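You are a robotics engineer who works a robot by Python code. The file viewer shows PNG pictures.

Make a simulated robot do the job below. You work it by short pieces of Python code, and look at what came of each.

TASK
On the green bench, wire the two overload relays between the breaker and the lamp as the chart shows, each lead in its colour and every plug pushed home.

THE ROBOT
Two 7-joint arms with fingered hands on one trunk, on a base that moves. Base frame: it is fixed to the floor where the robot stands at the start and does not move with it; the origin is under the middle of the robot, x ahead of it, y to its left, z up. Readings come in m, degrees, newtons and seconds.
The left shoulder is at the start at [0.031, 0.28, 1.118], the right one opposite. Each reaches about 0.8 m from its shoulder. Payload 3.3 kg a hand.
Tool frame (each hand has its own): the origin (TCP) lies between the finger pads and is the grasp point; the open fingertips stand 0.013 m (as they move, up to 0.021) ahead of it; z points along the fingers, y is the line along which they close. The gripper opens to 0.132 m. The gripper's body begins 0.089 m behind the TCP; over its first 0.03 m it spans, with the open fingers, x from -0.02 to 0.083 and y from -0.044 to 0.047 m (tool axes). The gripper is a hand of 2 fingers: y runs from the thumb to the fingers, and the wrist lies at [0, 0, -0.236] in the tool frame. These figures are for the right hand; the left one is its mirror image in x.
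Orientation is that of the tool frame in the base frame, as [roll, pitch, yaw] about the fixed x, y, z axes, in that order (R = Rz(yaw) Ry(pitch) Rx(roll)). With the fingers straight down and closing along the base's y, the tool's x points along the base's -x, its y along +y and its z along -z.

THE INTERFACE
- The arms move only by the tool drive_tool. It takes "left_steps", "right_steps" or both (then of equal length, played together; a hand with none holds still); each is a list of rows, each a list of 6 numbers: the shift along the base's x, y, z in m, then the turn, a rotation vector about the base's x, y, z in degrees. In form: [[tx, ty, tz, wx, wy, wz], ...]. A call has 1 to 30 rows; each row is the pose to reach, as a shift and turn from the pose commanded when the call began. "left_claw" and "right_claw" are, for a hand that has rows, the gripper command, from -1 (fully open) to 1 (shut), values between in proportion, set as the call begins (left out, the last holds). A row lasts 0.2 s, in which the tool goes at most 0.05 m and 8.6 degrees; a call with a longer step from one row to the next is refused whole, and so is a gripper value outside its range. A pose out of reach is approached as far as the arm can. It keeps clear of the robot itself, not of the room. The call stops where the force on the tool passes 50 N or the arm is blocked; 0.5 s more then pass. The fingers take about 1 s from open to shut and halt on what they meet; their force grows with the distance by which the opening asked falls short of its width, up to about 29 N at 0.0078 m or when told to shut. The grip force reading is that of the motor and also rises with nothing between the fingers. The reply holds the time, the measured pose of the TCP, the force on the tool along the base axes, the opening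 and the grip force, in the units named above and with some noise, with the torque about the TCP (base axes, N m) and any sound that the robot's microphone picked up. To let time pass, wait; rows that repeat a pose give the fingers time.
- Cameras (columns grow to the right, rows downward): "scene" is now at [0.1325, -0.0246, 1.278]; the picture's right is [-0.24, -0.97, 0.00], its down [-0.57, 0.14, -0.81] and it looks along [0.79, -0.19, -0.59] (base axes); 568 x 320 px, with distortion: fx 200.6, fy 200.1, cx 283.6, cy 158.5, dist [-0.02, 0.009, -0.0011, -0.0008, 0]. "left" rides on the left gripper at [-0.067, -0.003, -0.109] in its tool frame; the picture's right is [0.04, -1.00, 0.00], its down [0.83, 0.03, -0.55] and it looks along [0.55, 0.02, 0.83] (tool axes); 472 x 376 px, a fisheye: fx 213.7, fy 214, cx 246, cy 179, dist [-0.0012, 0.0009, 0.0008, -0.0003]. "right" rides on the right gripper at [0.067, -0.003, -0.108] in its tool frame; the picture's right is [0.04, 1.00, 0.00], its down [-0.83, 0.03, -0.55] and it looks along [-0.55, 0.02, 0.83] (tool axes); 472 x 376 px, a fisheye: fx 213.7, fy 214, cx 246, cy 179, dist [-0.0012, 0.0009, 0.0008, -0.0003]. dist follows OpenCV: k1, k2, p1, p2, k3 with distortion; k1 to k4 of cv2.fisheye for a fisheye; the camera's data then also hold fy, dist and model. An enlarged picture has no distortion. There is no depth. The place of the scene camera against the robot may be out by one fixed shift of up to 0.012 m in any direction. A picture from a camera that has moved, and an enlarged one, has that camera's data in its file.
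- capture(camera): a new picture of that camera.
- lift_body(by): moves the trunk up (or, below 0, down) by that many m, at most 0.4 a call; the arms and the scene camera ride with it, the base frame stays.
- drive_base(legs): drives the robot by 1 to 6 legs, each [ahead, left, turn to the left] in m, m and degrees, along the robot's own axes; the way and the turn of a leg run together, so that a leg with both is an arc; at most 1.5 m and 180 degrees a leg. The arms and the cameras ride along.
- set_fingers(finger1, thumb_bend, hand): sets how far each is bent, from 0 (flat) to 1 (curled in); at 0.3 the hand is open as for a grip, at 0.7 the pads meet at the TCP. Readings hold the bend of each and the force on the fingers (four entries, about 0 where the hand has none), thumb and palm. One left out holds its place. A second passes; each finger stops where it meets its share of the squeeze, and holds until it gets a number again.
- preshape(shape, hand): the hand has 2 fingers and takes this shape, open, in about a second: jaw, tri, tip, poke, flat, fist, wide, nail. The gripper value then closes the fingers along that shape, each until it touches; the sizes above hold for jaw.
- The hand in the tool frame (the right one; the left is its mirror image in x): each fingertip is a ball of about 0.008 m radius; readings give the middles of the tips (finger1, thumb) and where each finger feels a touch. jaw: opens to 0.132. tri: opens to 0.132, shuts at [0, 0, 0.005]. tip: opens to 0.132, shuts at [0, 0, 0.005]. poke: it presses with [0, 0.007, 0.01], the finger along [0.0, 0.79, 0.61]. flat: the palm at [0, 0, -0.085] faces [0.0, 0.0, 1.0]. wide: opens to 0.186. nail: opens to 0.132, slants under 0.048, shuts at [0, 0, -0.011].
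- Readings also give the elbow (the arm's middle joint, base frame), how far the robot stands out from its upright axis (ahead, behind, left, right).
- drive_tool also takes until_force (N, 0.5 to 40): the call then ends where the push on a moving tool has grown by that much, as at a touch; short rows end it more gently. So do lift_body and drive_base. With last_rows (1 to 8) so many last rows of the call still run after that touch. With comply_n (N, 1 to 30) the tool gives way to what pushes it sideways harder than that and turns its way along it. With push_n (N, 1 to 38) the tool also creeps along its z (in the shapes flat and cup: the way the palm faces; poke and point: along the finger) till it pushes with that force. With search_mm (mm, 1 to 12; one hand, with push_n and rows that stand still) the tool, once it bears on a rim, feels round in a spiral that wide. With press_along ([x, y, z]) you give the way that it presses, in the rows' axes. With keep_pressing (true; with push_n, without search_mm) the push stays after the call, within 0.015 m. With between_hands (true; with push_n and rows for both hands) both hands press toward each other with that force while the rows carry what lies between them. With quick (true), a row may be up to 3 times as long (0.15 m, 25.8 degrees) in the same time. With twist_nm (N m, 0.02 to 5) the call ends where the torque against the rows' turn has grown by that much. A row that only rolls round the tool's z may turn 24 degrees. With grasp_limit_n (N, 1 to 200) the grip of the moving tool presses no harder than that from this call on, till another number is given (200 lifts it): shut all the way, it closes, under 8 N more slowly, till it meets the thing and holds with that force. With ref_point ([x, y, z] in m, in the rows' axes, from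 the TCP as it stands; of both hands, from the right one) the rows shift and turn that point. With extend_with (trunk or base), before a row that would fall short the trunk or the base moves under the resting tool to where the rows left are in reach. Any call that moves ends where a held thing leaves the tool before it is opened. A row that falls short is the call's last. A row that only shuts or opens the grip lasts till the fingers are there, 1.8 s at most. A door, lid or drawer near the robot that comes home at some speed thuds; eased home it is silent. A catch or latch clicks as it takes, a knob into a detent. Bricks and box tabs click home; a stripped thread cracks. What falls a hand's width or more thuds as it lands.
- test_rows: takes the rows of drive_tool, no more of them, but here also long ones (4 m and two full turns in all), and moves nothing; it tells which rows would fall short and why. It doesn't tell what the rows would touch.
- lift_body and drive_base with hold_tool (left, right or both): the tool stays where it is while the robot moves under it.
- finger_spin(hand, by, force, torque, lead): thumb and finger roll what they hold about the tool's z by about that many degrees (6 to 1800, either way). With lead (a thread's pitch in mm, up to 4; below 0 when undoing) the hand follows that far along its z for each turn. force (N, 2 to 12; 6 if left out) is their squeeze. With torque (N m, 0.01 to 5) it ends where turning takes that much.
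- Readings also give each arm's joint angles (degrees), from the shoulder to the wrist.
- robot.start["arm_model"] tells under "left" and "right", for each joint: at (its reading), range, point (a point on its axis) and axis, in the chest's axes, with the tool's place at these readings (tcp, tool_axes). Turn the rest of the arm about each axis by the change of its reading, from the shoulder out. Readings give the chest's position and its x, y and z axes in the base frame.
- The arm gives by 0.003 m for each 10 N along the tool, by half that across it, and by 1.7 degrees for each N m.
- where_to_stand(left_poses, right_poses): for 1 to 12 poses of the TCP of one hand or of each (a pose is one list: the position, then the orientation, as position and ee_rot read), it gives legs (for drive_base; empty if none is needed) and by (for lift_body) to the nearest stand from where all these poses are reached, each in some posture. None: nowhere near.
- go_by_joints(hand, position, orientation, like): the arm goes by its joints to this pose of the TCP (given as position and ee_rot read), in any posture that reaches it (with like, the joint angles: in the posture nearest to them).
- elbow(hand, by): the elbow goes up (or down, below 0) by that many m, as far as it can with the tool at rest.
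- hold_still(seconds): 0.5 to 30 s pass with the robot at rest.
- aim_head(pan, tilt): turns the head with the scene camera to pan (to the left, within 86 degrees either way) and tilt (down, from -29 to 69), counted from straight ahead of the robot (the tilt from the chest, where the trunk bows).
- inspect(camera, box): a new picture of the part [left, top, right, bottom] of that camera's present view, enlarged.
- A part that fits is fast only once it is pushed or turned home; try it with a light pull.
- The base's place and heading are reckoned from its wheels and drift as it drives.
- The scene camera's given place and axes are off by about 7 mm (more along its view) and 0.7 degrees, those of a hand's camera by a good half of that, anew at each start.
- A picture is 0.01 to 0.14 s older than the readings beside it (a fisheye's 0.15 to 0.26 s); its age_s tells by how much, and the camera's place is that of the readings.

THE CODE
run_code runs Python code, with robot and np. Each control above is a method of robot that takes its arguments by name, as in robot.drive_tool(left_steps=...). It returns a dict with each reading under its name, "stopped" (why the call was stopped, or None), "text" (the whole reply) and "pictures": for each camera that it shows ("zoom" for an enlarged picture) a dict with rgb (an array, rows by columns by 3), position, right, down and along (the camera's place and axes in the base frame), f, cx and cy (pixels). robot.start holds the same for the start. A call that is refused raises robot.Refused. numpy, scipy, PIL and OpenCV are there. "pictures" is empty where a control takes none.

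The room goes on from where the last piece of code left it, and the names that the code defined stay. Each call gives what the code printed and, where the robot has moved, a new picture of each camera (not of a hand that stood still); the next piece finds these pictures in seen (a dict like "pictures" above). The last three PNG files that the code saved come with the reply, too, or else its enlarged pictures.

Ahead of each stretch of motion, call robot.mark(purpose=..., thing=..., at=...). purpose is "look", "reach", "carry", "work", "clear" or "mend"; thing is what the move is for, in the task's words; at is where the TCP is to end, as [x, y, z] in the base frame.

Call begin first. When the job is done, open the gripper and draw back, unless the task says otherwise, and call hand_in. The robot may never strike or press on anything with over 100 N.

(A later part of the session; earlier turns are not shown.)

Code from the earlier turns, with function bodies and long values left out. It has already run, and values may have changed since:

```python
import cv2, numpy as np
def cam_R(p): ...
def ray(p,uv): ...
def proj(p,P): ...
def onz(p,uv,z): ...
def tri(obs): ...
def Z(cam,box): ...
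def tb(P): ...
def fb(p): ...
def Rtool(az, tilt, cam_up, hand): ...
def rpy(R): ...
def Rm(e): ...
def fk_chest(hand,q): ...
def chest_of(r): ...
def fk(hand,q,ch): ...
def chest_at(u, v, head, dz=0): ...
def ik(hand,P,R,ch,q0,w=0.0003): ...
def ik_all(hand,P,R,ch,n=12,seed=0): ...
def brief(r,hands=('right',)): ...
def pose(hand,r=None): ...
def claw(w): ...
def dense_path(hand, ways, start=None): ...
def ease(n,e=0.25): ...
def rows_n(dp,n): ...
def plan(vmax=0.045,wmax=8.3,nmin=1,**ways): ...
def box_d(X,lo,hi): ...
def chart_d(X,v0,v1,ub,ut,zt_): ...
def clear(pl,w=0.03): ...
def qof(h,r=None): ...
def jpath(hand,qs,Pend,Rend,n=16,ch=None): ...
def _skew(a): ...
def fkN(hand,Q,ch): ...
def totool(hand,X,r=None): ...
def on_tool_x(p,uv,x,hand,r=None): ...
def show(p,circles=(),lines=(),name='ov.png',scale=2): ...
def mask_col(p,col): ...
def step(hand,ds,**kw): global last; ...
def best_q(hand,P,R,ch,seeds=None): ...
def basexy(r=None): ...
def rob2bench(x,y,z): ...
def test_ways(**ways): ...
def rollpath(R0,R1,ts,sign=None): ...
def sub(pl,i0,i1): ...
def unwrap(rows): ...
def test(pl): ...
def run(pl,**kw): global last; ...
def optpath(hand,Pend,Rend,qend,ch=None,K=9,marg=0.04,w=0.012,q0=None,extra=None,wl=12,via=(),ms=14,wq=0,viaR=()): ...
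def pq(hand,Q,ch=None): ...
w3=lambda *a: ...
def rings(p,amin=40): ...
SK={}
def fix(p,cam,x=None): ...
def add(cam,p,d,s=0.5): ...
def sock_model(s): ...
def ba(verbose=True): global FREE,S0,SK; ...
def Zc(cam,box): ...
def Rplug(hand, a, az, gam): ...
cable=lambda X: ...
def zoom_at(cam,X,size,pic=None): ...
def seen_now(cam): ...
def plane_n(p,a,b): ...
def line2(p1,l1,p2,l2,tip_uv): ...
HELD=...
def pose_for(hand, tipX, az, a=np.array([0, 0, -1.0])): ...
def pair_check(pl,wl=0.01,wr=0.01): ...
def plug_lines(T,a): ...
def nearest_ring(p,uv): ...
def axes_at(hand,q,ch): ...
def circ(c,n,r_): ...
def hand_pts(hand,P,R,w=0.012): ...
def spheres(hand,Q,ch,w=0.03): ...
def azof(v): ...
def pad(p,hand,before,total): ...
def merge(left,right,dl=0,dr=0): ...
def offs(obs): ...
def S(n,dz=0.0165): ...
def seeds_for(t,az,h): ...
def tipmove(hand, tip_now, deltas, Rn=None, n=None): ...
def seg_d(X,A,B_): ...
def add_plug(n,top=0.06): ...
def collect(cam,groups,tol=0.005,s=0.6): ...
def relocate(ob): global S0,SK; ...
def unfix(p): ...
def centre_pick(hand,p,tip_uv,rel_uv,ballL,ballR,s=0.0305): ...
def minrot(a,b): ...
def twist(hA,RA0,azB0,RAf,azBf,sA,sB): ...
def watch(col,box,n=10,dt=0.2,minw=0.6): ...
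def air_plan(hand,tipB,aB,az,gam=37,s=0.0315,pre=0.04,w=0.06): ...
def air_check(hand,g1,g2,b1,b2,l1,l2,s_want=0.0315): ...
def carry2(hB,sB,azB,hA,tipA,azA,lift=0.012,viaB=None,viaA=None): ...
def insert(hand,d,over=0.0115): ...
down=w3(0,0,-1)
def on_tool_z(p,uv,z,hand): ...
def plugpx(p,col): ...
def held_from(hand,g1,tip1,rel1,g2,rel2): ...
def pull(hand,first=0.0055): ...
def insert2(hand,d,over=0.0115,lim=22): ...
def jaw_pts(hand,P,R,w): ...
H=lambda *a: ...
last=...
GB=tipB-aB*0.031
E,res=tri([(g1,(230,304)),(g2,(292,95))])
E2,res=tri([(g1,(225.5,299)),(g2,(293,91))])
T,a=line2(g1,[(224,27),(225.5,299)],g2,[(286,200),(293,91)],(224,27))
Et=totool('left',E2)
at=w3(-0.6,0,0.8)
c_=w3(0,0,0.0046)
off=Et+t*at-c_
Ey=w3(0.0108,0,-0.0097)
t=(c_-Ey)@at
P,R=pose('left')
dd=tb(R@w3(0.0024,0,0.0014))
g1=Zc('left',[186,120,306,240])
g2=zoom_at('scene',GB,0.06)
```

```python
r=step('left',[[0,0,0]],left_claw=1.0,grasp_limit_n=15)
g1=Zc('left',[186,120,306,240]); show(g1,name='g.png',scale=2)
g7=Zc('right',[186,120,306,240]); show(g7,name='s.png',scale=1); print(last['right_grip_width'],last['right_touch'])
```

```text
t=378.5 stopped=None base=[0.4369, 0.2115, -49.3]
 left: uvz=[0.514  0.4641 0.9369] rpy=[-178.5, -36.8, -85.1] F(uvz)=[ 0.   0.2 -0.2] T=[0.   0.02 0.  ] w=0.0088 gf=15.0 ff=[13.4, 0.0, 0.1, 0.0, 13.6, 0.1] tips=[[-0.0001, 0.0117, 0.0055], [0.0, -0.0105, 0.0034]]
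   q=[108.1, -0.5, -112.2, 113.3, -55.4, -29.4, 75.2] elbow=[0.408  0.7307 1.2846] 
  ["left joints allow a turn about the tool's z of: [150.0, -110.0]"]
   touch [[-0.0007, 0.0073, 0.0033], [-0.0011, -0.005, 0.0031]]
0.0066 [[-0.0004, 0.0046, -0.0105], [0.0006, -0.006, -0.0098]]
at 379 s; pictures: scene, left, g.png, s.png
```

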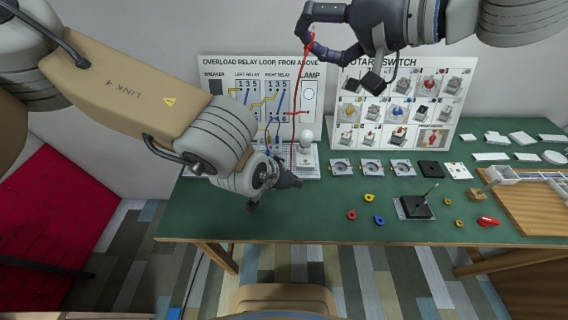

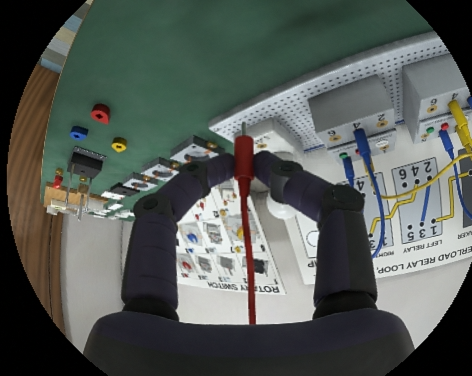

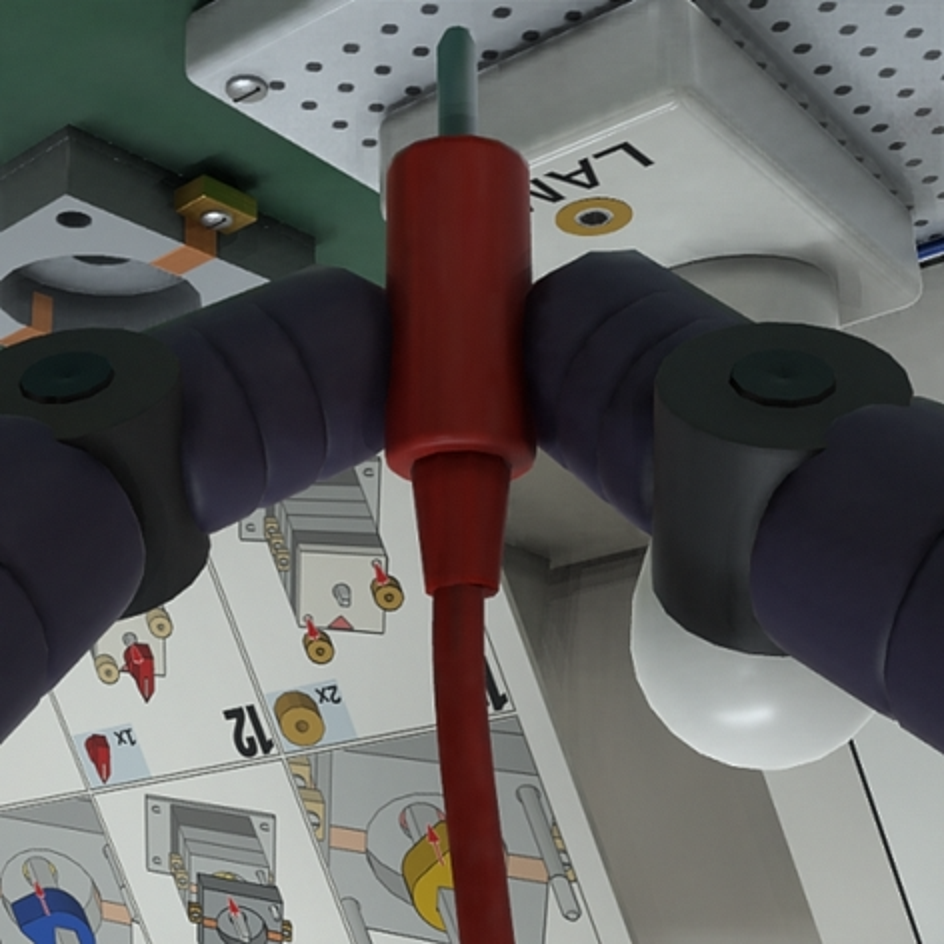

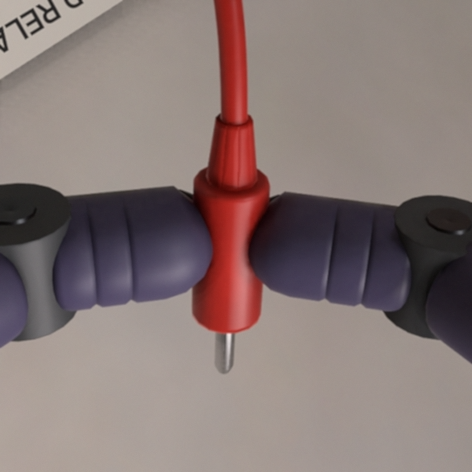

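```python
P,R=pose('left'); o=(g1['position']-P)@R; v=ray(g1,(228,13))@R; at=w3(-0.6,0,0.8); c_=w3(-0.0012,0,0.0036); nrm=w3(0.8,0,0.6)
tipL=o+v*((c_-o)@nrm)/(v@nrm); print(tipL)
HELD['left']=dict(tip=tipL,a=at)
HELD['right']=dict(tip=w3(-0.0294,-0.0012,-0.008),a=w3(-0.9995,-0.0324,0))
tipA=fb([0.495,0.338,0.888])
wA,wB,PBf=carry2('left','LAMP',-29,'right',tipA,41,viaB=[[0.55,0.45,0.94],[0.60,0.43,0.925]],viaA=[(4,fb([0.53,0.36,1.07]),w3(30,60,20))])
for dl in (2,5,8):
    pl=merge((wB,dict(vmax=0.012)),(wA,dict(vmax=0.03,wmax=7)),dl,0); print(dl,len(pl['left']['P']))
    pair_check(pl,0.009,0.008)
clear(pl,0.009); test(pl)
```

```text
[-0.0217 -0.0004  0.031 ]
A [-11.  40. -34. 117.   6.   5. 112.] 0.0 27
2 23
hand gap, relief distance, cord needed: [(0.132, 0.269, 0.272), (0.13, 0.248, 0.256), (0.116, 0.219, 0.237), (0.09, 0.198, 0.227), (0.072, 0.187, 0.226), (0.06, 0.182, 0.229), (0.052, 0.179, 0.231), (0.051, 0.171, 0.224), (0.055, 0.158, 0.212), (0.059, 0.153, 0.205), (0.066, 0.153, 0.204), (0.072, 0.154, 0.205)]
5 23
hand gap, relief distance, cord needed: [(0.132, 0.269, 0.272), (0.134, 0.25, 0.257), (0.136, 0.225, 0.239), (0.106, 0.199, 0.221), (0.084, 0.177, 0.21), (0.068, 0.165, 0.207), (0.052, 0.159, 0.208), (0.05, 0.157, 0.209), (0.056, 0.156, 0.209), (0.059, 0.153, 0.205), (0.066, 0.153, 0.204), (0.072, 0.154, 0.205)]
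8 23
hand gap, relief distance, cord needed: [(0.132, 0.269, 0.272), (0.134, 0.25, 0.257), (0.136, 0.225, 0.239), (0.118, 0.203, 0.224), (0.103, 0.182, 0.209), (0.088, 0.161, 0.197), (0.061, 0.144, 0.189), (0.046, 0.138, 0.188), (0.048, 0.14, 0.192), (0.057, 0.147, 0.199), (0.066, 0.153, 0.204), (0.072, 0.154, 0.205)]
left clear {'bulb': (0.009, 22, 1), 'Rrelay': (0.048, 20, 3), 'Rmid': (0.045, 22, 3), 'lamp': (0.009, 22, 1), 'plugR5': (0.053, 20, 5), 'plugR4': (0.042, 16, 5), 'arch4': (0.019, 16, 5)}
right clear {'bench': (0.053, 22, 9), 'switch': (0.049, 18, 11), 'posts': (0.046, 18, 11), 'cams': (0.038, 22, 9)}
23 rows: ['every row is in reach', 'left fingertips at the last pose, as now bent (base frame): [[0.705, -0.228, 0.902], [0.727, -0.224, 0.902]]']
at 379 s; pictures: scene
```

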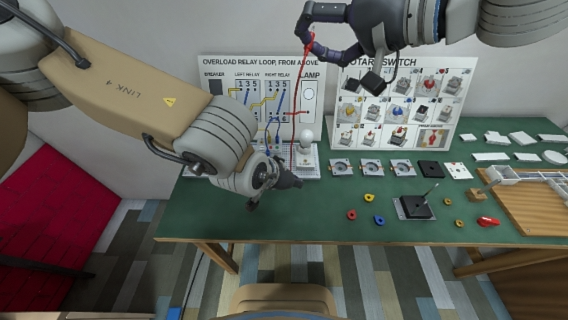

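```python
pl=merge((wB,dict(vmax=0.012)),(wA,dict(vmax=0.03,wmax=7)),4,0); n=len(pl['left']['P']); pl={h:pad(pl[h],h,0,n+3) for h in pl}
robot.mark(purpose='carry',thing='red lead to the lamp socket',at=PBf.round(3).tolist())
if test(pl):
    run(pl)
    Sm=SK['LAMP']+[0,0,0.008]
    g1=zoom_at('left',Sm,0.05); g2=zoom_at('right',Sm,0.06); show(g1,name='g.png',scale=2); show(g2,name='s.png',scale=2)
```

```text
26 rows: ['every row is in reach', 'left fingertips at the last pose, as now bent (base frame): [[0.705, -0.228, 0.902], [0.727, -0.224, 0.902]]']
t=384.4 stopped=None base=[0.4369, 0.2115, -49.3]
 left: uvz=[0.6204 0.4197 0.9058] rpy=[-179.6, -37.1, -80.2] F(uvz)=[ 0.4 -0.3 -0.2] T=[-0.02  0.01  0.05] w=0.0072 gf=6.9 ff=[5.8, 0.1, 0.0, 0.0, 6.0, 0.1] tips=[[-0.0001, 0.0117, 0.0055], [-0.0003, -0.0105, 0.0055]]
   q=[99.1, -9.6, -116.0, 75.1, -44.6, -16.9, 54.8] elbow=[0.4094 0.6831 1.2325]
 right: uvz=[0.5004 0.3445 0.915 ] rpy=[94.3, -88.4, 75.7] F(uvz)=[-0.1 -0.3 -0.6] T=[-0.    0.01 -0.01] w=0.0068 gf=17.1 ff=[14.5, 0.0, 0.0, 0.0, 13.9, 0.1] tips=[[0.0, 0.0091, -0.012], [0.0003, -0.0104, -0.0123]]
   q=[19.0, 52.5, -82.6, 116.2, 41.2, 1.7, 121.7] elbow=[ 0.2135 -0.0208  1.0181] 
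  ["left joints allow a turn about the tool's z of: [50.0, -200.0]", "right joints allow a turn about the tool's z of: [50.0, -300.0]"]
   touch left [[-0.0009, 0.0056, 0.0041], [-0.0004, -0.005, 0.0039]]
   touch right [[0.0002, 0.0039, -0.0079], [0.0004, -0.0063, -0.0096]]
at 384 s; pictures: scene, right, left, g.png, s.png
```

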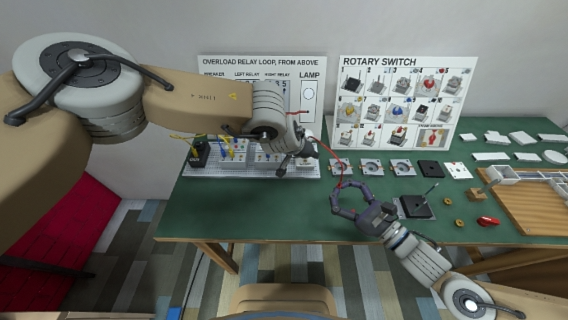

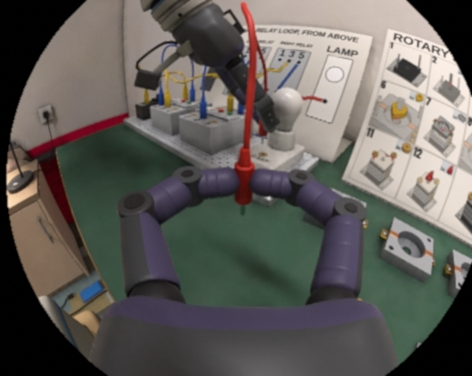

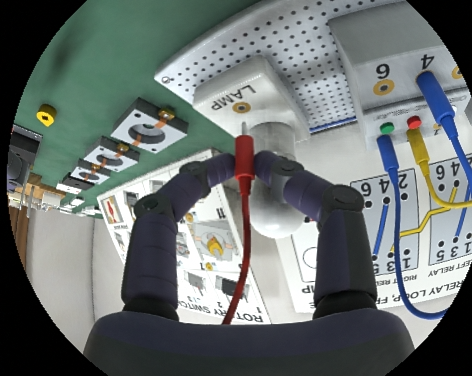

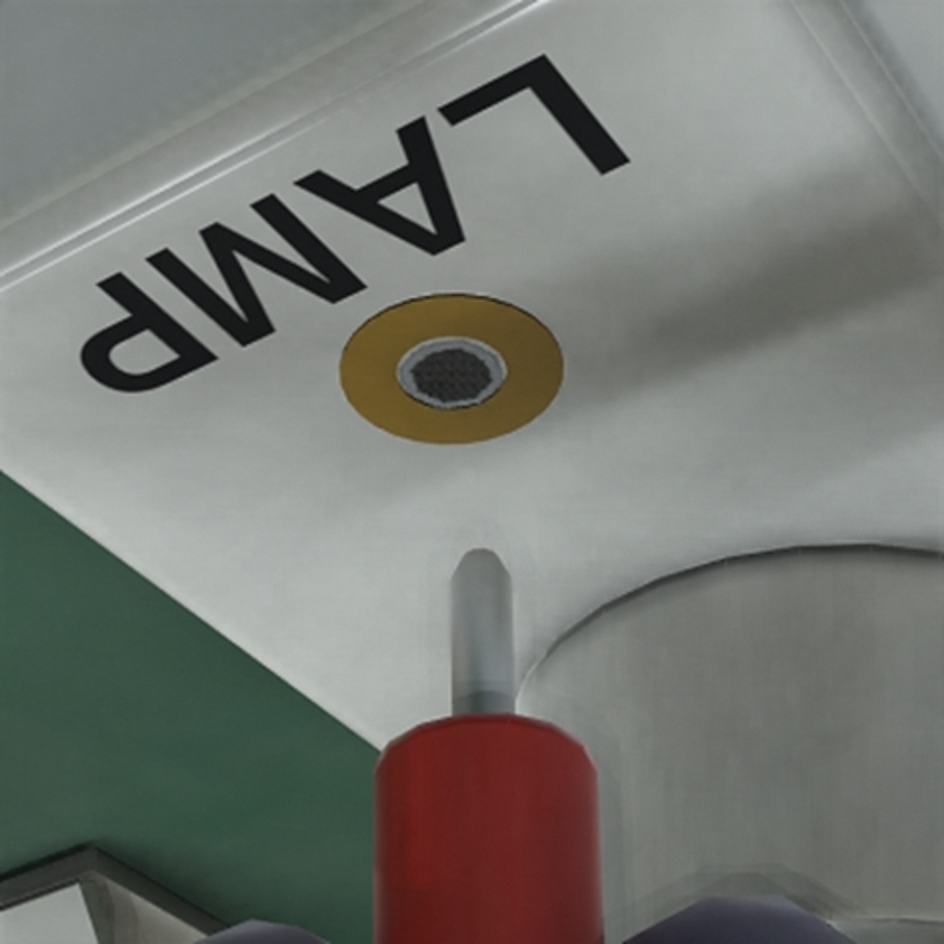

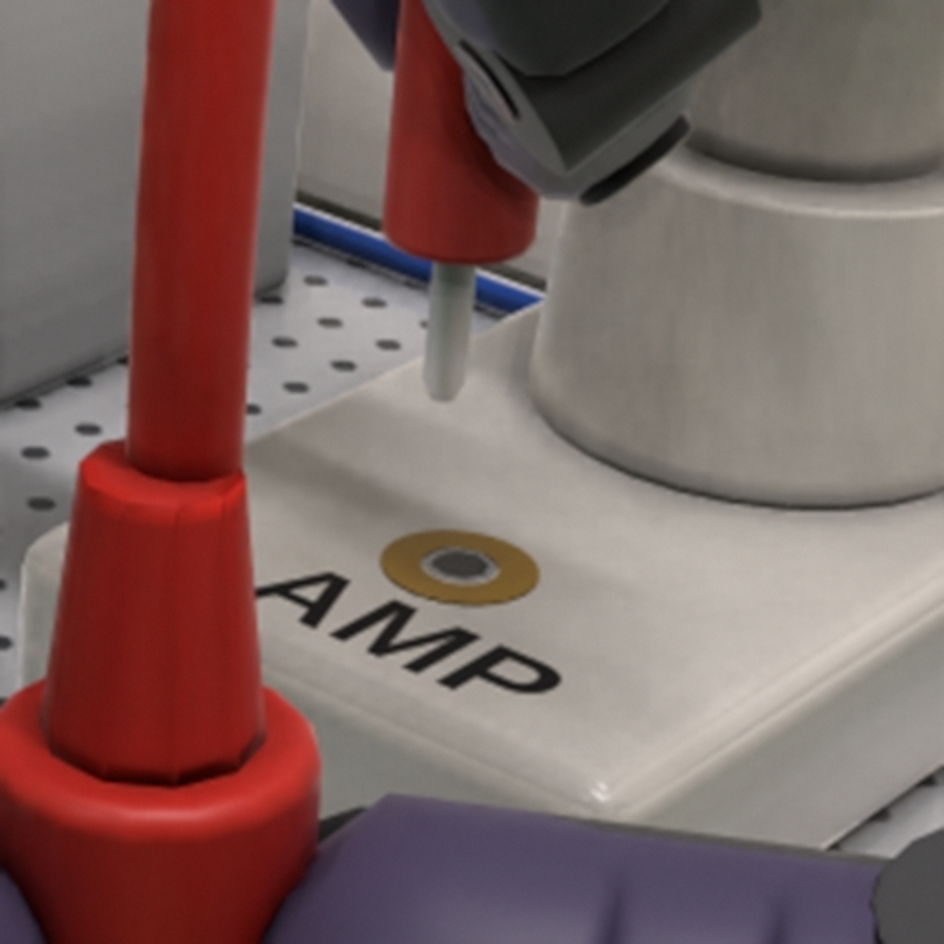

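```python
d,Sx,Tx=offs([(g1,(240.5,276),(226,186)),(g2,(221,199),(230,283))])
T,a=line2(g1,[(240.5,276),(245,470)],g2,[(221,199),(231,120)],(240.5,276)); print('axis',tb(a),'held',totool('left',Tx),a@pose('left')[1])
mv=w3(-d[0]*0.8,-d[1]*0.8,-(d[2]-0.005))
r=step('left',[mv*w3(0.7,0.7,0.5),mv,mv,mv,mv])
Sm=SK['LAMP']+[0,0,0.005]
g1=zoom_at('left',Sm,0.04); g2=zoom_at('right',Sm,0.05); show(g1,name='g.png',scale=2); show(g2,name='s.png',scale=2)
```

```text
socket [0.6243 0.4171 0.8562] [0.001 0.001] tip [0.6229 0.4196 0.8705] [0.001 0.001] tip-socket [-0.0015  0.0025  0.0143]
axis [-0.0009  0.0117 -0.9999] held [-0.0196 -0.0009  0.0295] [-0.6083 -0.0043  0.7937]
t=385.5 stopped=None base=[0.4369, 0.2115, -49.3]
 left: uvz=[0.6231 0.4162 0.8966] rpy=[-179.6, -37.1, -80.2] F(uvz)=[-0.6  0.  -0.4] T=[ 0.04 -0.01  0.01] w=0.0072 gf=6.7 ff=[5.9, 0.0, 0.0, 0.1, 6.1, 0.0] tips=[[-0.0001, 0.0117, 0.0055], [-0.0003, -0.0105, 0.0055]]
   q=[97.6, -10.5, -116.7, 73.0, -43.6, -16.9, 53.8] elbow=[0.4082 0.6823 1.2245] 
  ["left joints allow a turn about the tool's z of: [50.0, -200.0]"]
   touch [[-0.001, 0.0062, 0.004], [-0.0008, -0.0046, 0.0044]]
at 386 s; pictures: scene, left, g.png, s.png
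```

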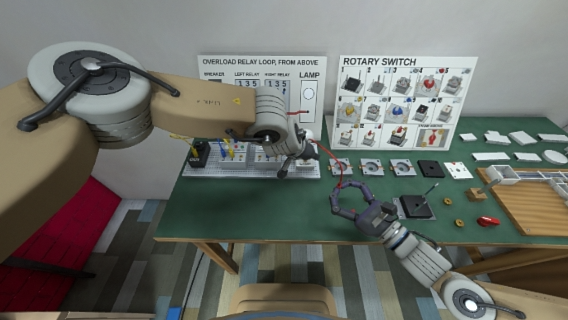

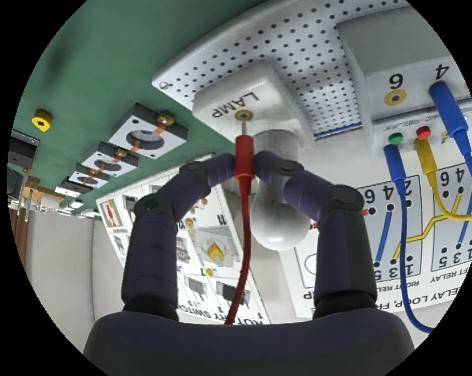

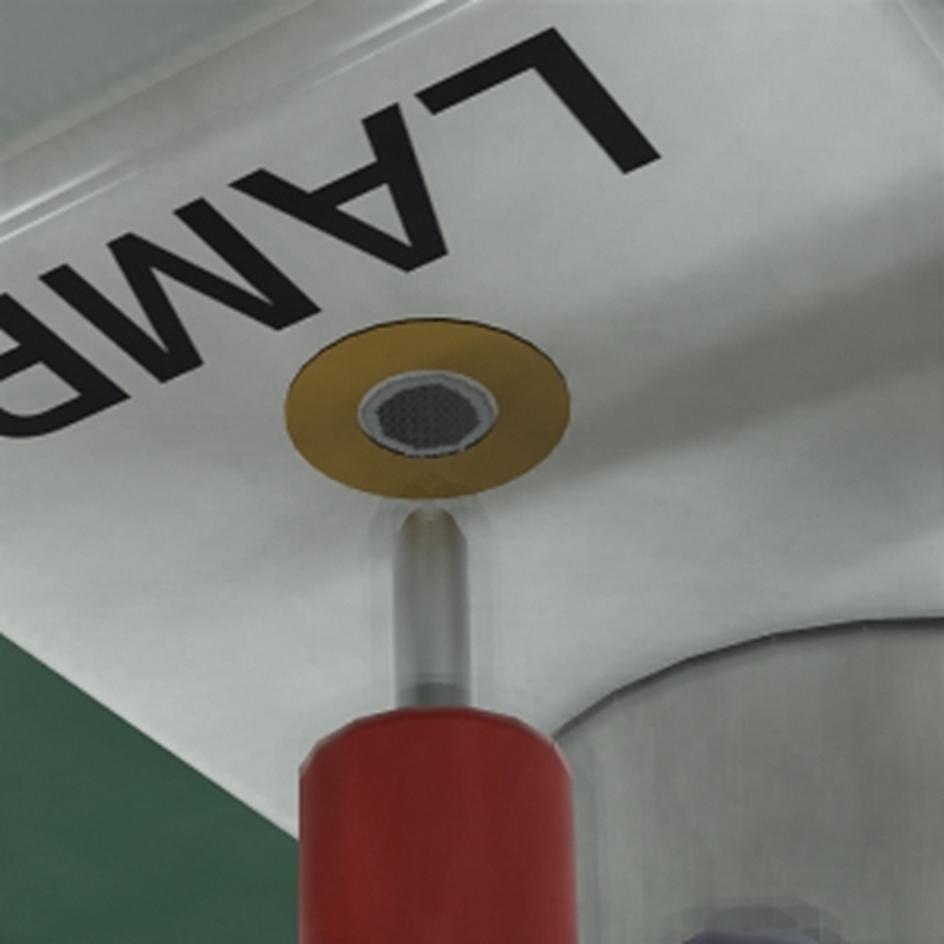

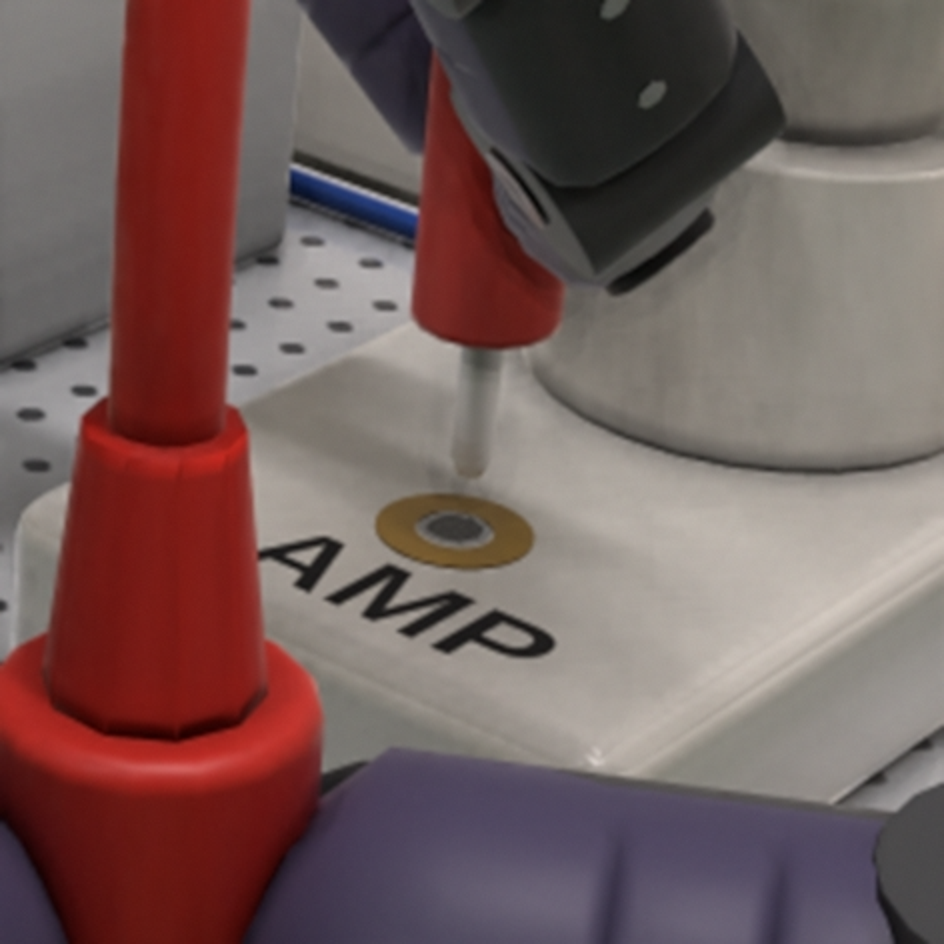

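```python
d,Sx,Tx=offs([(g1,(215,256),(214,206)),(g2,(235,237),(227.5,265))])
if np.abs(d[:2]).max()<0.0018:
    robot.mark(purpose='work',thing='red plug into the lamp socket',at=(pose('left')[0]-[0,0,0.019]).round(3).tolist())
    ok=insert2('left',d*w3(0.7,0.7,1),over=0.0125,lim=24); print(ok)
    g1=zoom_at('left',SK['LAMP']+[0,0,0.01],0.06); g2=zoom_at('right',SK['LAMP']+[0,0,0.01],0.06); show(g1,name='g.png',scale=1); show(g2,name='s.png',scale=1)
    print(last['right_grip_width'],last['right_touch'])
```

```text
socket [0.6233 0.4166 0.8568] [0. 0.] tip [0.624  0.4162 0.8617] [0. 0.] tip-socket [ 0.0007 -0.0004  0.0049]
t=387.2 stopped=None base=[0.4369, 0.2115, -49.3]
 left: uvz=[0.624  0.4164 0.8833] rpy=[-179.6, -37.1, -80.2] F(uvz)=[0.6 0.1 3.4] T=[ 0.   -0.04 -0.04] w=0.0081 gf=14.5 ff=[9.9, 0.0, 0.0, 0.0, 10.1, 0.0] tips=[[-0.0001, 0.0117, 0.0055], [0.0001, -0.0115, 0.004]]
   q=[96.2, -11.2, -118.7, 72.0, -41.5, -17.3, 53.6] elbow=[0.4119 0.6807 1.2215] 
  ["left joints allow a turn about the tool's z of: [40.0, -210.0]"]
   touch [[-0.001, 0.007, 0.0036], [-0.0006, -0.0042, 0.0026]]
depth 0.008359565265266267
t=388.7 stopped=None base=[0.4369, 0.2115, -49.3]
 left: uvz=[0.6247 0.4165 0.8735] rpy=[-179.9, -37.2, -79.9] F(uvz)=[ 0.6 -0.1 11.6] T=[-0.04  0.02 -0.01] w=0.0084 gf=24.1 ff=[23.0, 0.1, 0.0, 0.0, 23.5, 0.0] tips=[[0.0001, 0.0109, 0.0041], [0.0, -0.0107, 0.0032]]
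   q=[94.7, -11.5, -119.3, 70.3, -40.3, -17.4, 52.6] elbow=[0.4094 0.6768 1.2123] 
  ["left joints allow a turn about the tool's z of: [40.0, -210.0]", 'heard: snap']
   touch [[-0.0008, 0.006, 0.0026], [-0.001, -0.0054, 0.0017]]
depth 0.018159565265266187
True
0.0068 [[0.0006, 0.0049, -0.0073], [0.0002, -0.0059, -0.0097]]
at 389 s; pictures: scene, left, g.png, s.png
```

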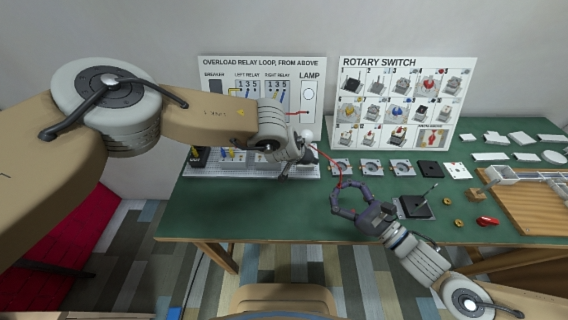

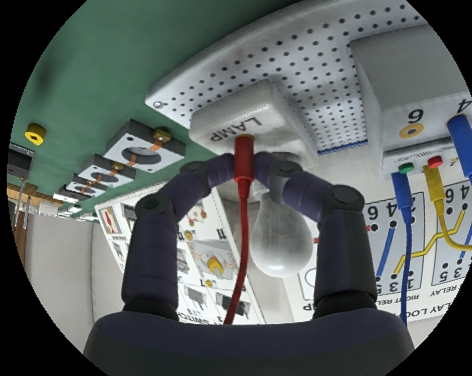

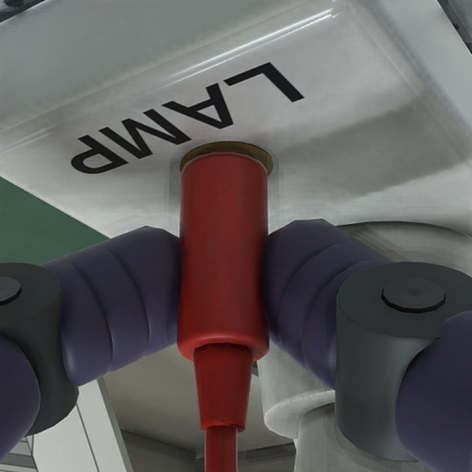

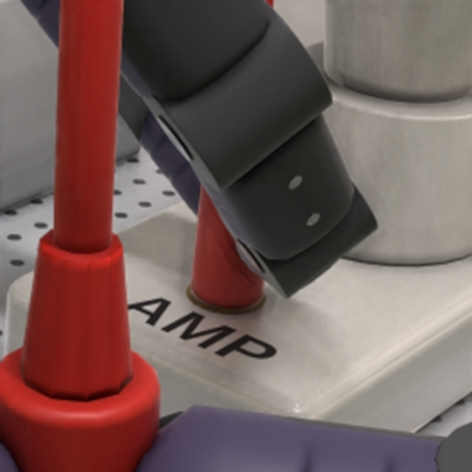

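```python
r=pull('left',0.008)
g1=zoom_at('left',SK['LAMP']+[0,0,0.01],0.06); g2=zoom_at('right',SK['LAMP']+[0,0,0.01],0.06); show(g1,name='g.png',scale=1); show(g2,name='s.png',scale=1)
g7=Zc('right',[186,120,306,240]); show(g7,name='o1.png',scale=2)
```

```text
t=389.6 stopped=None base=[0.4369, 0.2115, -49.3]
 left: uvz=[0.6251 0.4161 0.8765] rpy=[-179.8, -36.6, -80.1] F(uvz)=[ 0.6  0.7 -7. ] T=[-0.02  0.02  0.03] w=0.0086 gf=24.2 ff=[21.3, 0.0, 0.0, 0.0, 20.6, 0.1] tips=[[0.0001, 0.0109, 0.0041], [0.0, -0.0107, 0.0032]]
   q=[95.0, -11.4, -118.8, 70.5, -41.2, -16.9, 52.7] elbow=[0.4063 0.6781 1.2142] 
  ["left joints allow a turn about the tool's z of: [40.0, -210.0]"]
   touch [[-0.0014, 0.0059, 0.0025], [-0.001, -0.0044, 0.0028]]
raised 0.008
at 390 s; pictures: scene, g.png, s.png, o1.png
```

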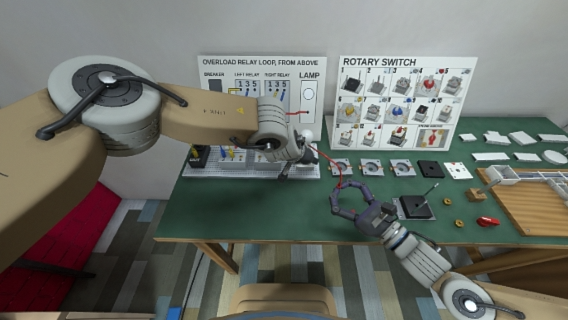

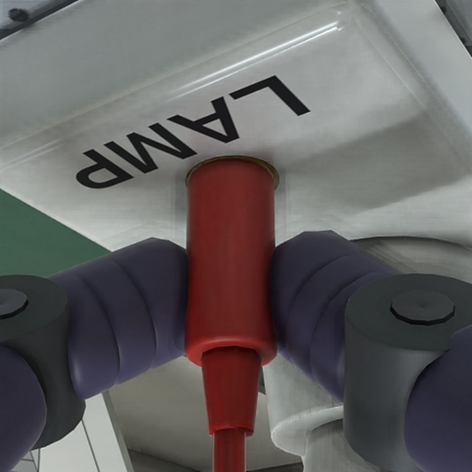

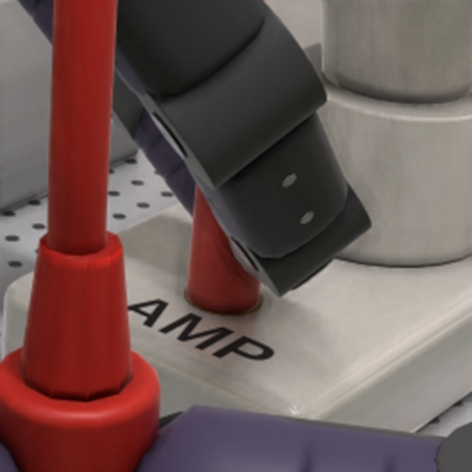

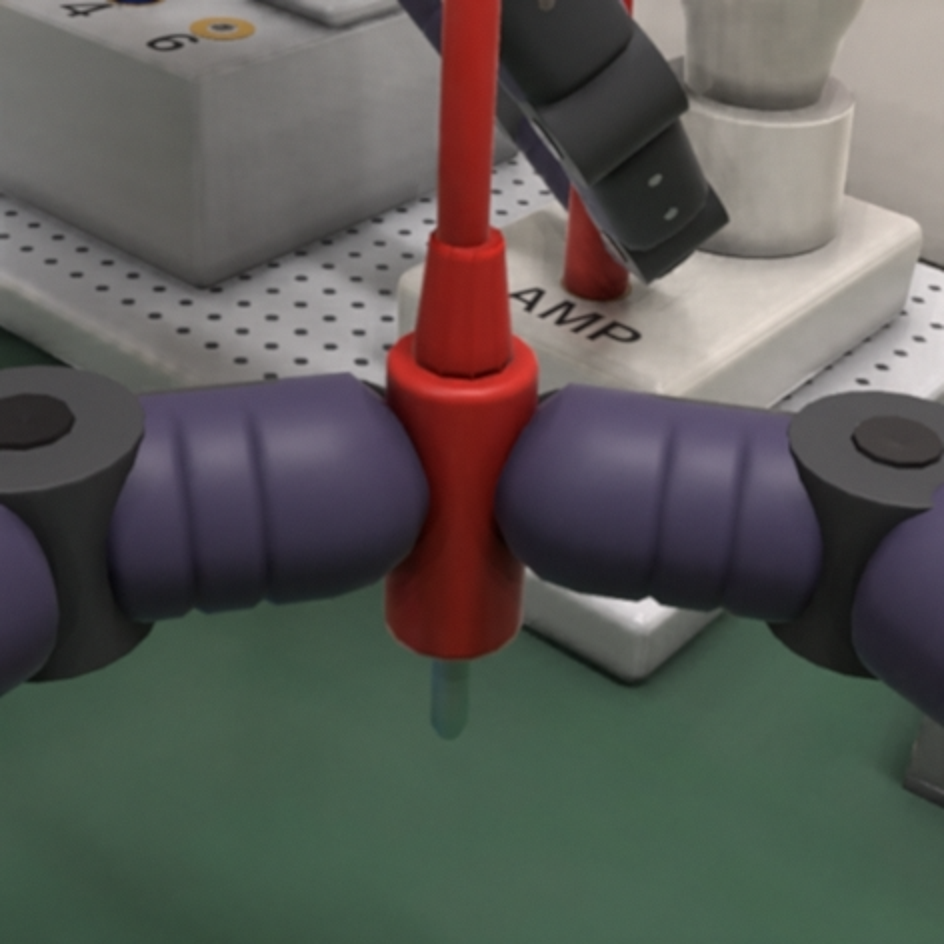

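```python
add_plug('LAMP',top=0.09); ch=chest_of(last)
tt=on_tool_z(g7,[(224.5,368),(233,119)],-0.0068,'right'); print(tt,np.linalg.norm(tt[0]-tt[1]))
a_=(tt[0]-tt[1])/np.linalg.norm(tt[0]-tt[1]); HELD['right']=dict(tip=tt[0],a=a_); print(HELD['right'])
P,R=pose('left')
Pw=fb([0.55,0.61,0.975]); Rw=Rplug('left',down,-55,37)
print(best_q('left',Pw,Rw,ch,seeds=[qof('left')]))
wL=[(P-R[:,2]*0.035+fb([-0.003,0,0]),R),(fb([0.565,0.46,0.945]),R),(fb([0.54,0.53,0.975]),Rplug('left',down,-42,37)),(Pw,Rw)]
azA=34
PAf,RAf=pose_for('right',SK['R6']+[0,0,0.012],azA); Pr,Rr=pose('right')
hA=fb([np.cos(np.radians(azA)),np.sin(np.radians(azA)),0])
wR=[(fb([0.525,0.42,0.93]),RAf),(PAf-hA*0.05+[0,0,0.008],RAf),(PAf,RAf)]
for dr in (4,6,8):
    pl=merge((wL,dict(vmax=0.03)),(wR,dict(vmax=0.025)),0,dr); print(dr,len(pl['left']['P'])); pair_check(pl,0.02,0.007)
clear(pl,0.014); test(pl)
```

```text
[[-0.0303 -0.0011 -0.0068]
 [ 0.0194 -0.0012 -0.0068]] 0.04960685866373778
{'tip': array([-0.0303, -0.0011, -0.0068]), 'a': array([-1.    ,  0.0031,  0.    ])}
(array([ 95.5455,  43.5158, -92.9896, 113.1963, -52.5461,  -5.3492,  12.0156]), np.float64(4.125024762695444e-06), np.float64(30.80368776153226))
4 15
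hand gap, relief distance, cord needed: [(0.059, 0.15, 0.201), (0.062, 0.136, 0.187), (0.075, 0.132, 0.182), (0.08, 0.127, 0.177), (0.088, 0.133, 0.184), (0.093, 0.138, 0.189), (0.079, 0.128, 0.179), (0.075, 0.129, 0.18)]
6 17
hand gap, relief distance, cord needed: [(0.059, 0.15, 0.201), (0.062, 0.136, 0.187), (0.088, 0.144, 0.195), (0.124, 0.172, 0.223), (0.126, 0.171, 0.222), (0.126, 0.171, 0.222), (0.101, 0.146, 0.197), (0.079, 0.128, 0.179), (0.075, 0.129, 0.18)]
8 19
hand gap, relief distance, cord needed: [(0.059, 0.15, 0.201), (0.062, 0.136, 0.187), (0.088, 0.144, 0.195), (0.137, 0.186, 0.236), (0.172, 0.217, 0.268), (0.166, 0.21, 0.261), (0.135, 0.18, 0.231), (0.101, 0.146, 0.197), (0.079, 0.128, 0.179), (0.075, 0.129, 0.18)]
left clear {'bench': (0.056, 0, 0), 'bulb': (0.017, 0, 1), 'Rrelay': (0.035, 0, 5), 'Rmid': (0.032, 0, 5), 'lamp': (0.015, 0, 1), 'board': (0.045, 0, 0), 'plugL2': (0.057, 11, 3), 'arch2': (0.02, 11, 3), 'plugL4': (0.05, 18, 3), 'arch3': (0.027, 11, 3), 'plugR5': (0.057, 0, 5), 'plugR4': (0.037, 2, 5), 'arch4': (0.017, 2, 5), 'plugLAMP': (-0.003, 0, 1)}
right clear {'bench': (0.051, 0, 9), 'switch': (0.059, 0, 11), 'bulb': (0.029, 18, 4), 'Rrelay': (0.03, 18, 3), 'Rmid': (0.022, 18, 0), 'lamp': (0.028, 18, 4), 'board': (0.053, 18, 9), 'plugR3': (0.043, 18, 0), 'arch3': (0.039, 18, 0), 'plugR5': (0.032, 18, 0), 'plugR4': (-0.006, 18, 1), 'arch4': (0.008, 18, 1), 'posts': (0.058, 0, 11), 'cams': (0.036, 0, 9), 'plugLAMP': (0.015, 18, 4)}
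19 rows: ['every row is in reach', 'left fingertips at the last pose, as now bent (base frame): [[0.808, -0.044, 0.973], [0.828, -0.049, 0.974]]']
at 390 s; pictures: scene
```

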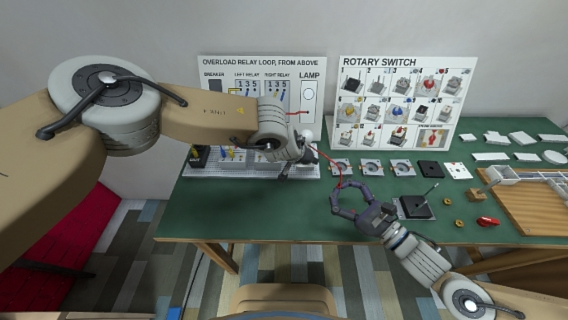

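```python
robot.mark(purpose='clear',thing='red plug in the lamp socket',at=Pw.round(3).tolist())
r=step('left',[[0,0,-0.0025],[0,0,-0.0025]],left_claw=claw(0.02))
P,R=pose('left')
wL=[(P-R[:,2]*0.035+fb([-0.003,0,0]),R),(fb([0.562,0.458,0.945]),R),(fb([0.538,0.53,0.975]),Rplug('left',down,-42,37)),(Pw,Rw)]
pl=merge((wL,dict(vmax=0.03)),(wR,dict(vmax=0.022)),0,5)
n=len(pl['left']['P']); pl={h:pad(pl[h],h,0,n+3) for h in pl}
robot.mark(purpose='carry',thing='red lead to socket 6 of the right relay',at=PAf.round(3).tolist())
if test(pl):
    run(pl)
    Sm=SK['R6']+[0,0,0.008]
    g1=zoom_at('right',Sm,0.05); g2=zoom_at('left',Sm,0.06); show(g1,name='g.png',scale=2); show(g2,name='s.png',scale=2)
```

```text
t=390.5 stopped=None base=[0.4369, 0.2116, -49.3]
 left: uvz=[0.625  0.4156 0.8767] rpy=[-179.8, -36.8, -80.0] F(uvz)=[ 0.8 -1.4 -0.6] T=[-0.02  0.03  0.  ] w=0.0197 gf=0.1 ff=[0.1, 0.0, 0.0, 0.0, 0.1, 0.0] tips=[[0.0, 0.0165, 0.0036], [-0.0001, -0.0146, 0.0029]]
   q=[94.9, -11.5, -118.8, 70.4, -41.1, -17.1, 52.6] elbow=[0.4072 0.6776 1.2143] 
  ["left joints allow a turn about the tool's z of: [40.0, -210.0]"]
   touch None
20 rows: ['every row is in reach', 'left fingertips at the last pose, as now bent (base frame): [[0.804, -0.042, 0.971], [0.834, -0.05, 0.971]]']
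t=395.4 stopped=None base=[0.4369, 0.2115, -49.3]
 left: uvz=[0.5481 0.609  0.9728] rpy=[-179.9, -37.3, -106.2] F(uvz)=[ 0.5  0.5 -0.8] T=[-0.02  0.03 -0.01] w=0.0211 gf=0.0 ff=[0.0, 0.0, 0.0, 0.0, 0.0, 0.1] tips=[[-0.0004, 0.018, 0.0053], [0.0, -0.0182, 0.0039]]
   q=[110.8, 41.0, -115.6, 116.1, -36.7, -3.7, 17.4] elbow=[0.3451 0.9291 1.2751]
 right: uvz=[0.6245 0.5107 0.9216] rpy=[-170.8, -89.8, -26.0] F(uvz)=[ 0.9  0.7 -0.4] T=[ 0.04 -0.   -0.04] w=0.0038 gf=16.7 ff=[16.3, 0.0, 0.0, 0.0, 16.2, 0.1] tips=[[-0.0001, 0.0094, -0.0107], [-0.0002, -0.011, -0.011]]
   q=[31.1, 13.3, -75.4, 85.8, 34.7, -13.2, 120.7] elbow=[0.2936 0.1549 0.9598] 
  ["left joints allow a turn about the tool's z of: [190.0, -160.0]", "right joints allow a turn about the tool's z of: [80.0, -330.0]"]
   touch left None
   touch right [[0.0, 0.0045, -0.0073], [0.0008, -0.0053, -0.0075]]
at 395 s; pictures: scene, right, left, g.png, s.png
```

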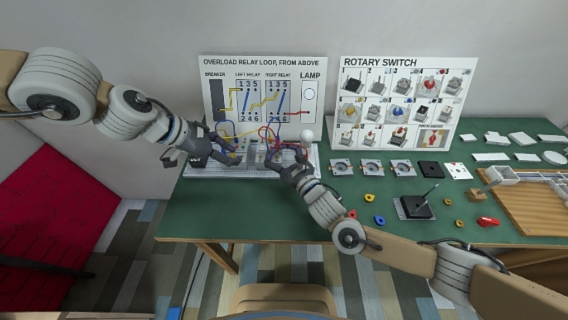

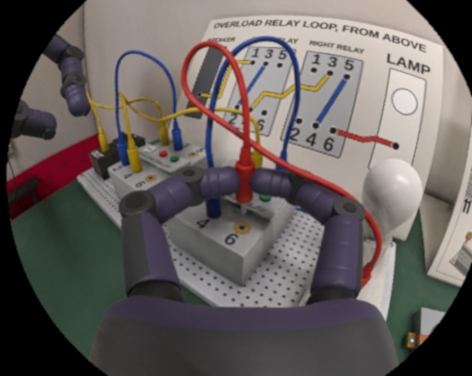

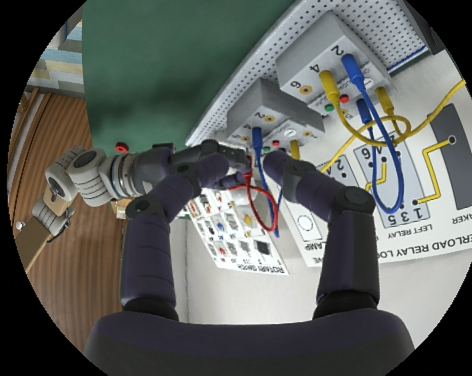

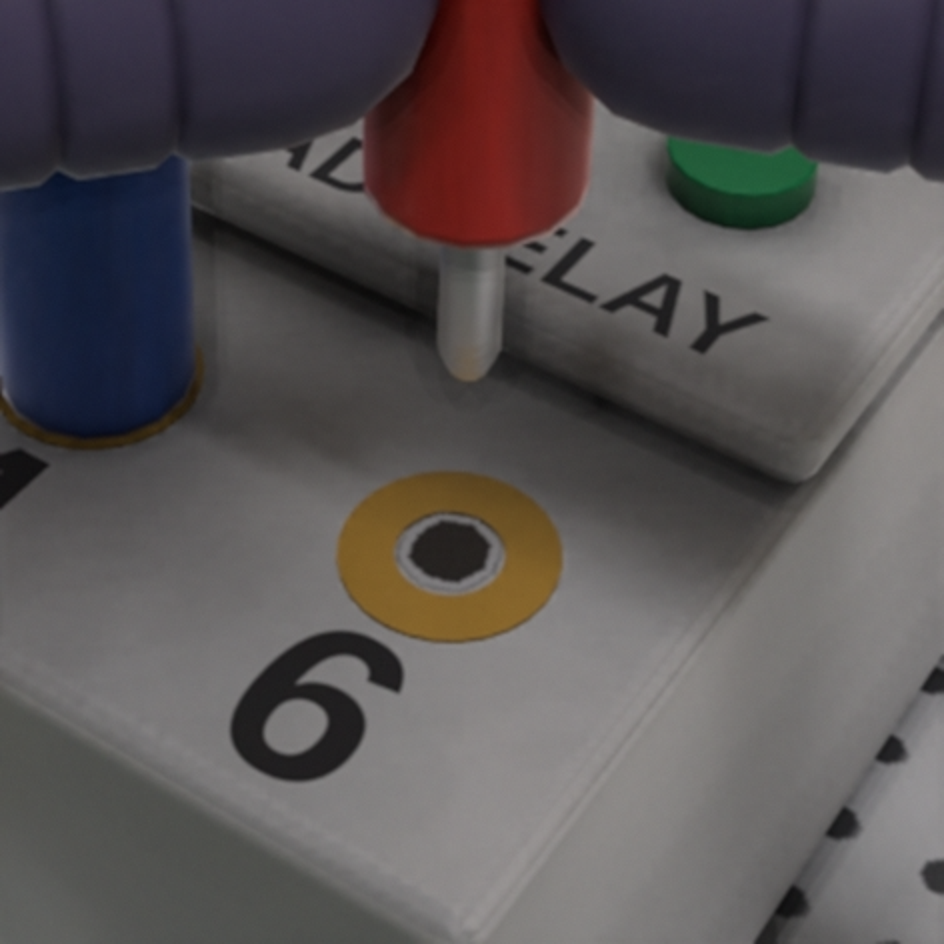

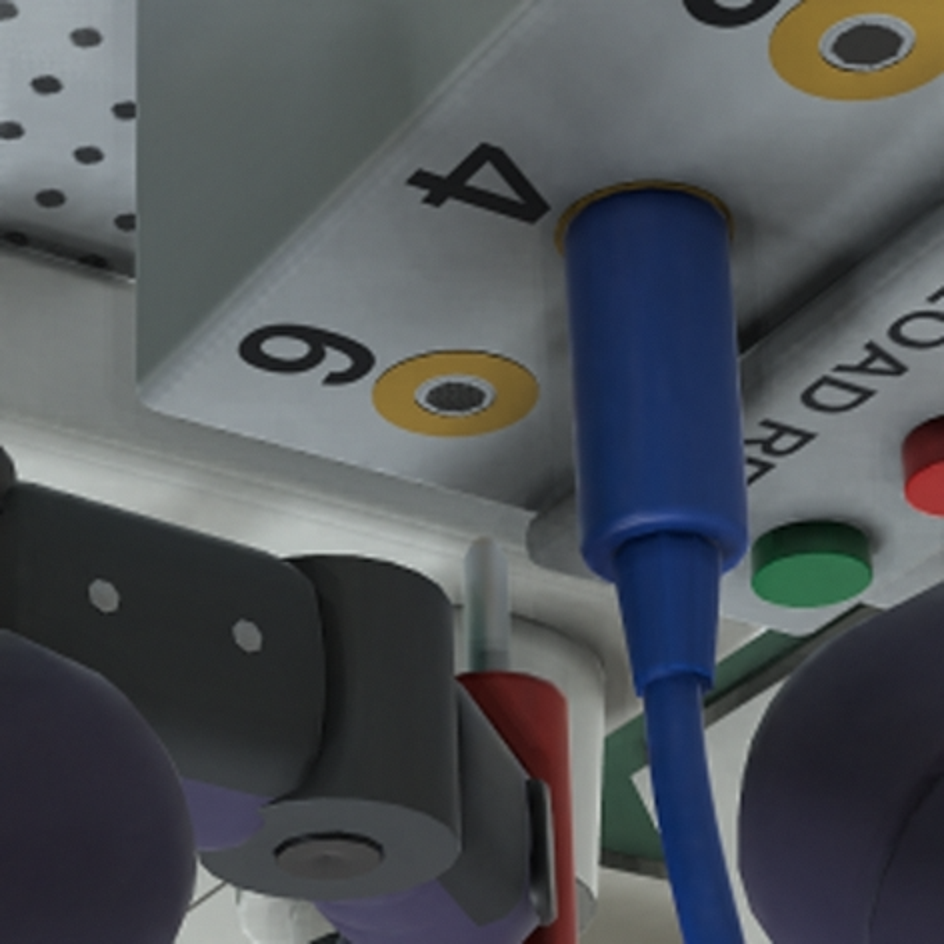

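```python
d,Sx,Tx=offs([(g1,(234,187),(224.5,277)),(g2,(242.5,271),(227.5,197))])
T,a=line2(g1,[(234,187),(240,50)],g2,[(242.5,271),(245.5,334)],(234,187)); print('axis',tb(a),'held',totool('right',Tx),a@pose('right')[1])
mv=w3(-d[0]*0.8,-d[1]*0.8,-(d[2]-0.0045))
r=step('right',[mv*w3(0.7,0.7,0.5),mv,mv,mv,mv])
Sm=SK['R6']+[0,0,0.005]
g1=zoom_at('right',Sm,0.04); g2=zoom_at('left',Sm,0.05); show(g1,name='g.png',scale=2); show(g2,name='s.png',scale=2)
```

```text
socket [0.6167 0.5087 0.8809] [0.0001 0.0001] tip [0.6187 0.5091 0.8933] [0.0003 0.0003] tip-socket [0.002  0.0004 0.0124]
axis [-0.0136 -0.005  -0.9999] held [-0.0283 -0.0019 -0.0056] [-0.9999 -0.003  -0.0106]
t=396.5 stopped=None base=[0.4369, 0.2115, -49.3]
 right: uvz=[0.624  0.5108 0.9148] rpy=[-175.6, -89.8, -21.5] F(uvz)=[-1.3 -0.4  0.4] T=[ 0.01 -0.02 -0.01] w=0.0038 gf=16.7 ff=[16.3, 0.1, 0.0, 0.0, 16.1, 0.0] tips=[[-0.0001, 0.0094, -0.0107], [-0.0002, -0.011, -0.011]]
   q=[31.3, 13.0, -76.7, 83.9, 35.7, -12.1, 121.8] elbow=[0.2929 0.1565 0.9617] 
  ["right joints allow a turn about the tool's z of: [80.0, -330.0]"]
   touch [[0.0002, 0.0049, -0.0073], [-0.0006, -0.005, -0.0083]]
at 397 s; pictures: scene, right, g.png, s.png
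```

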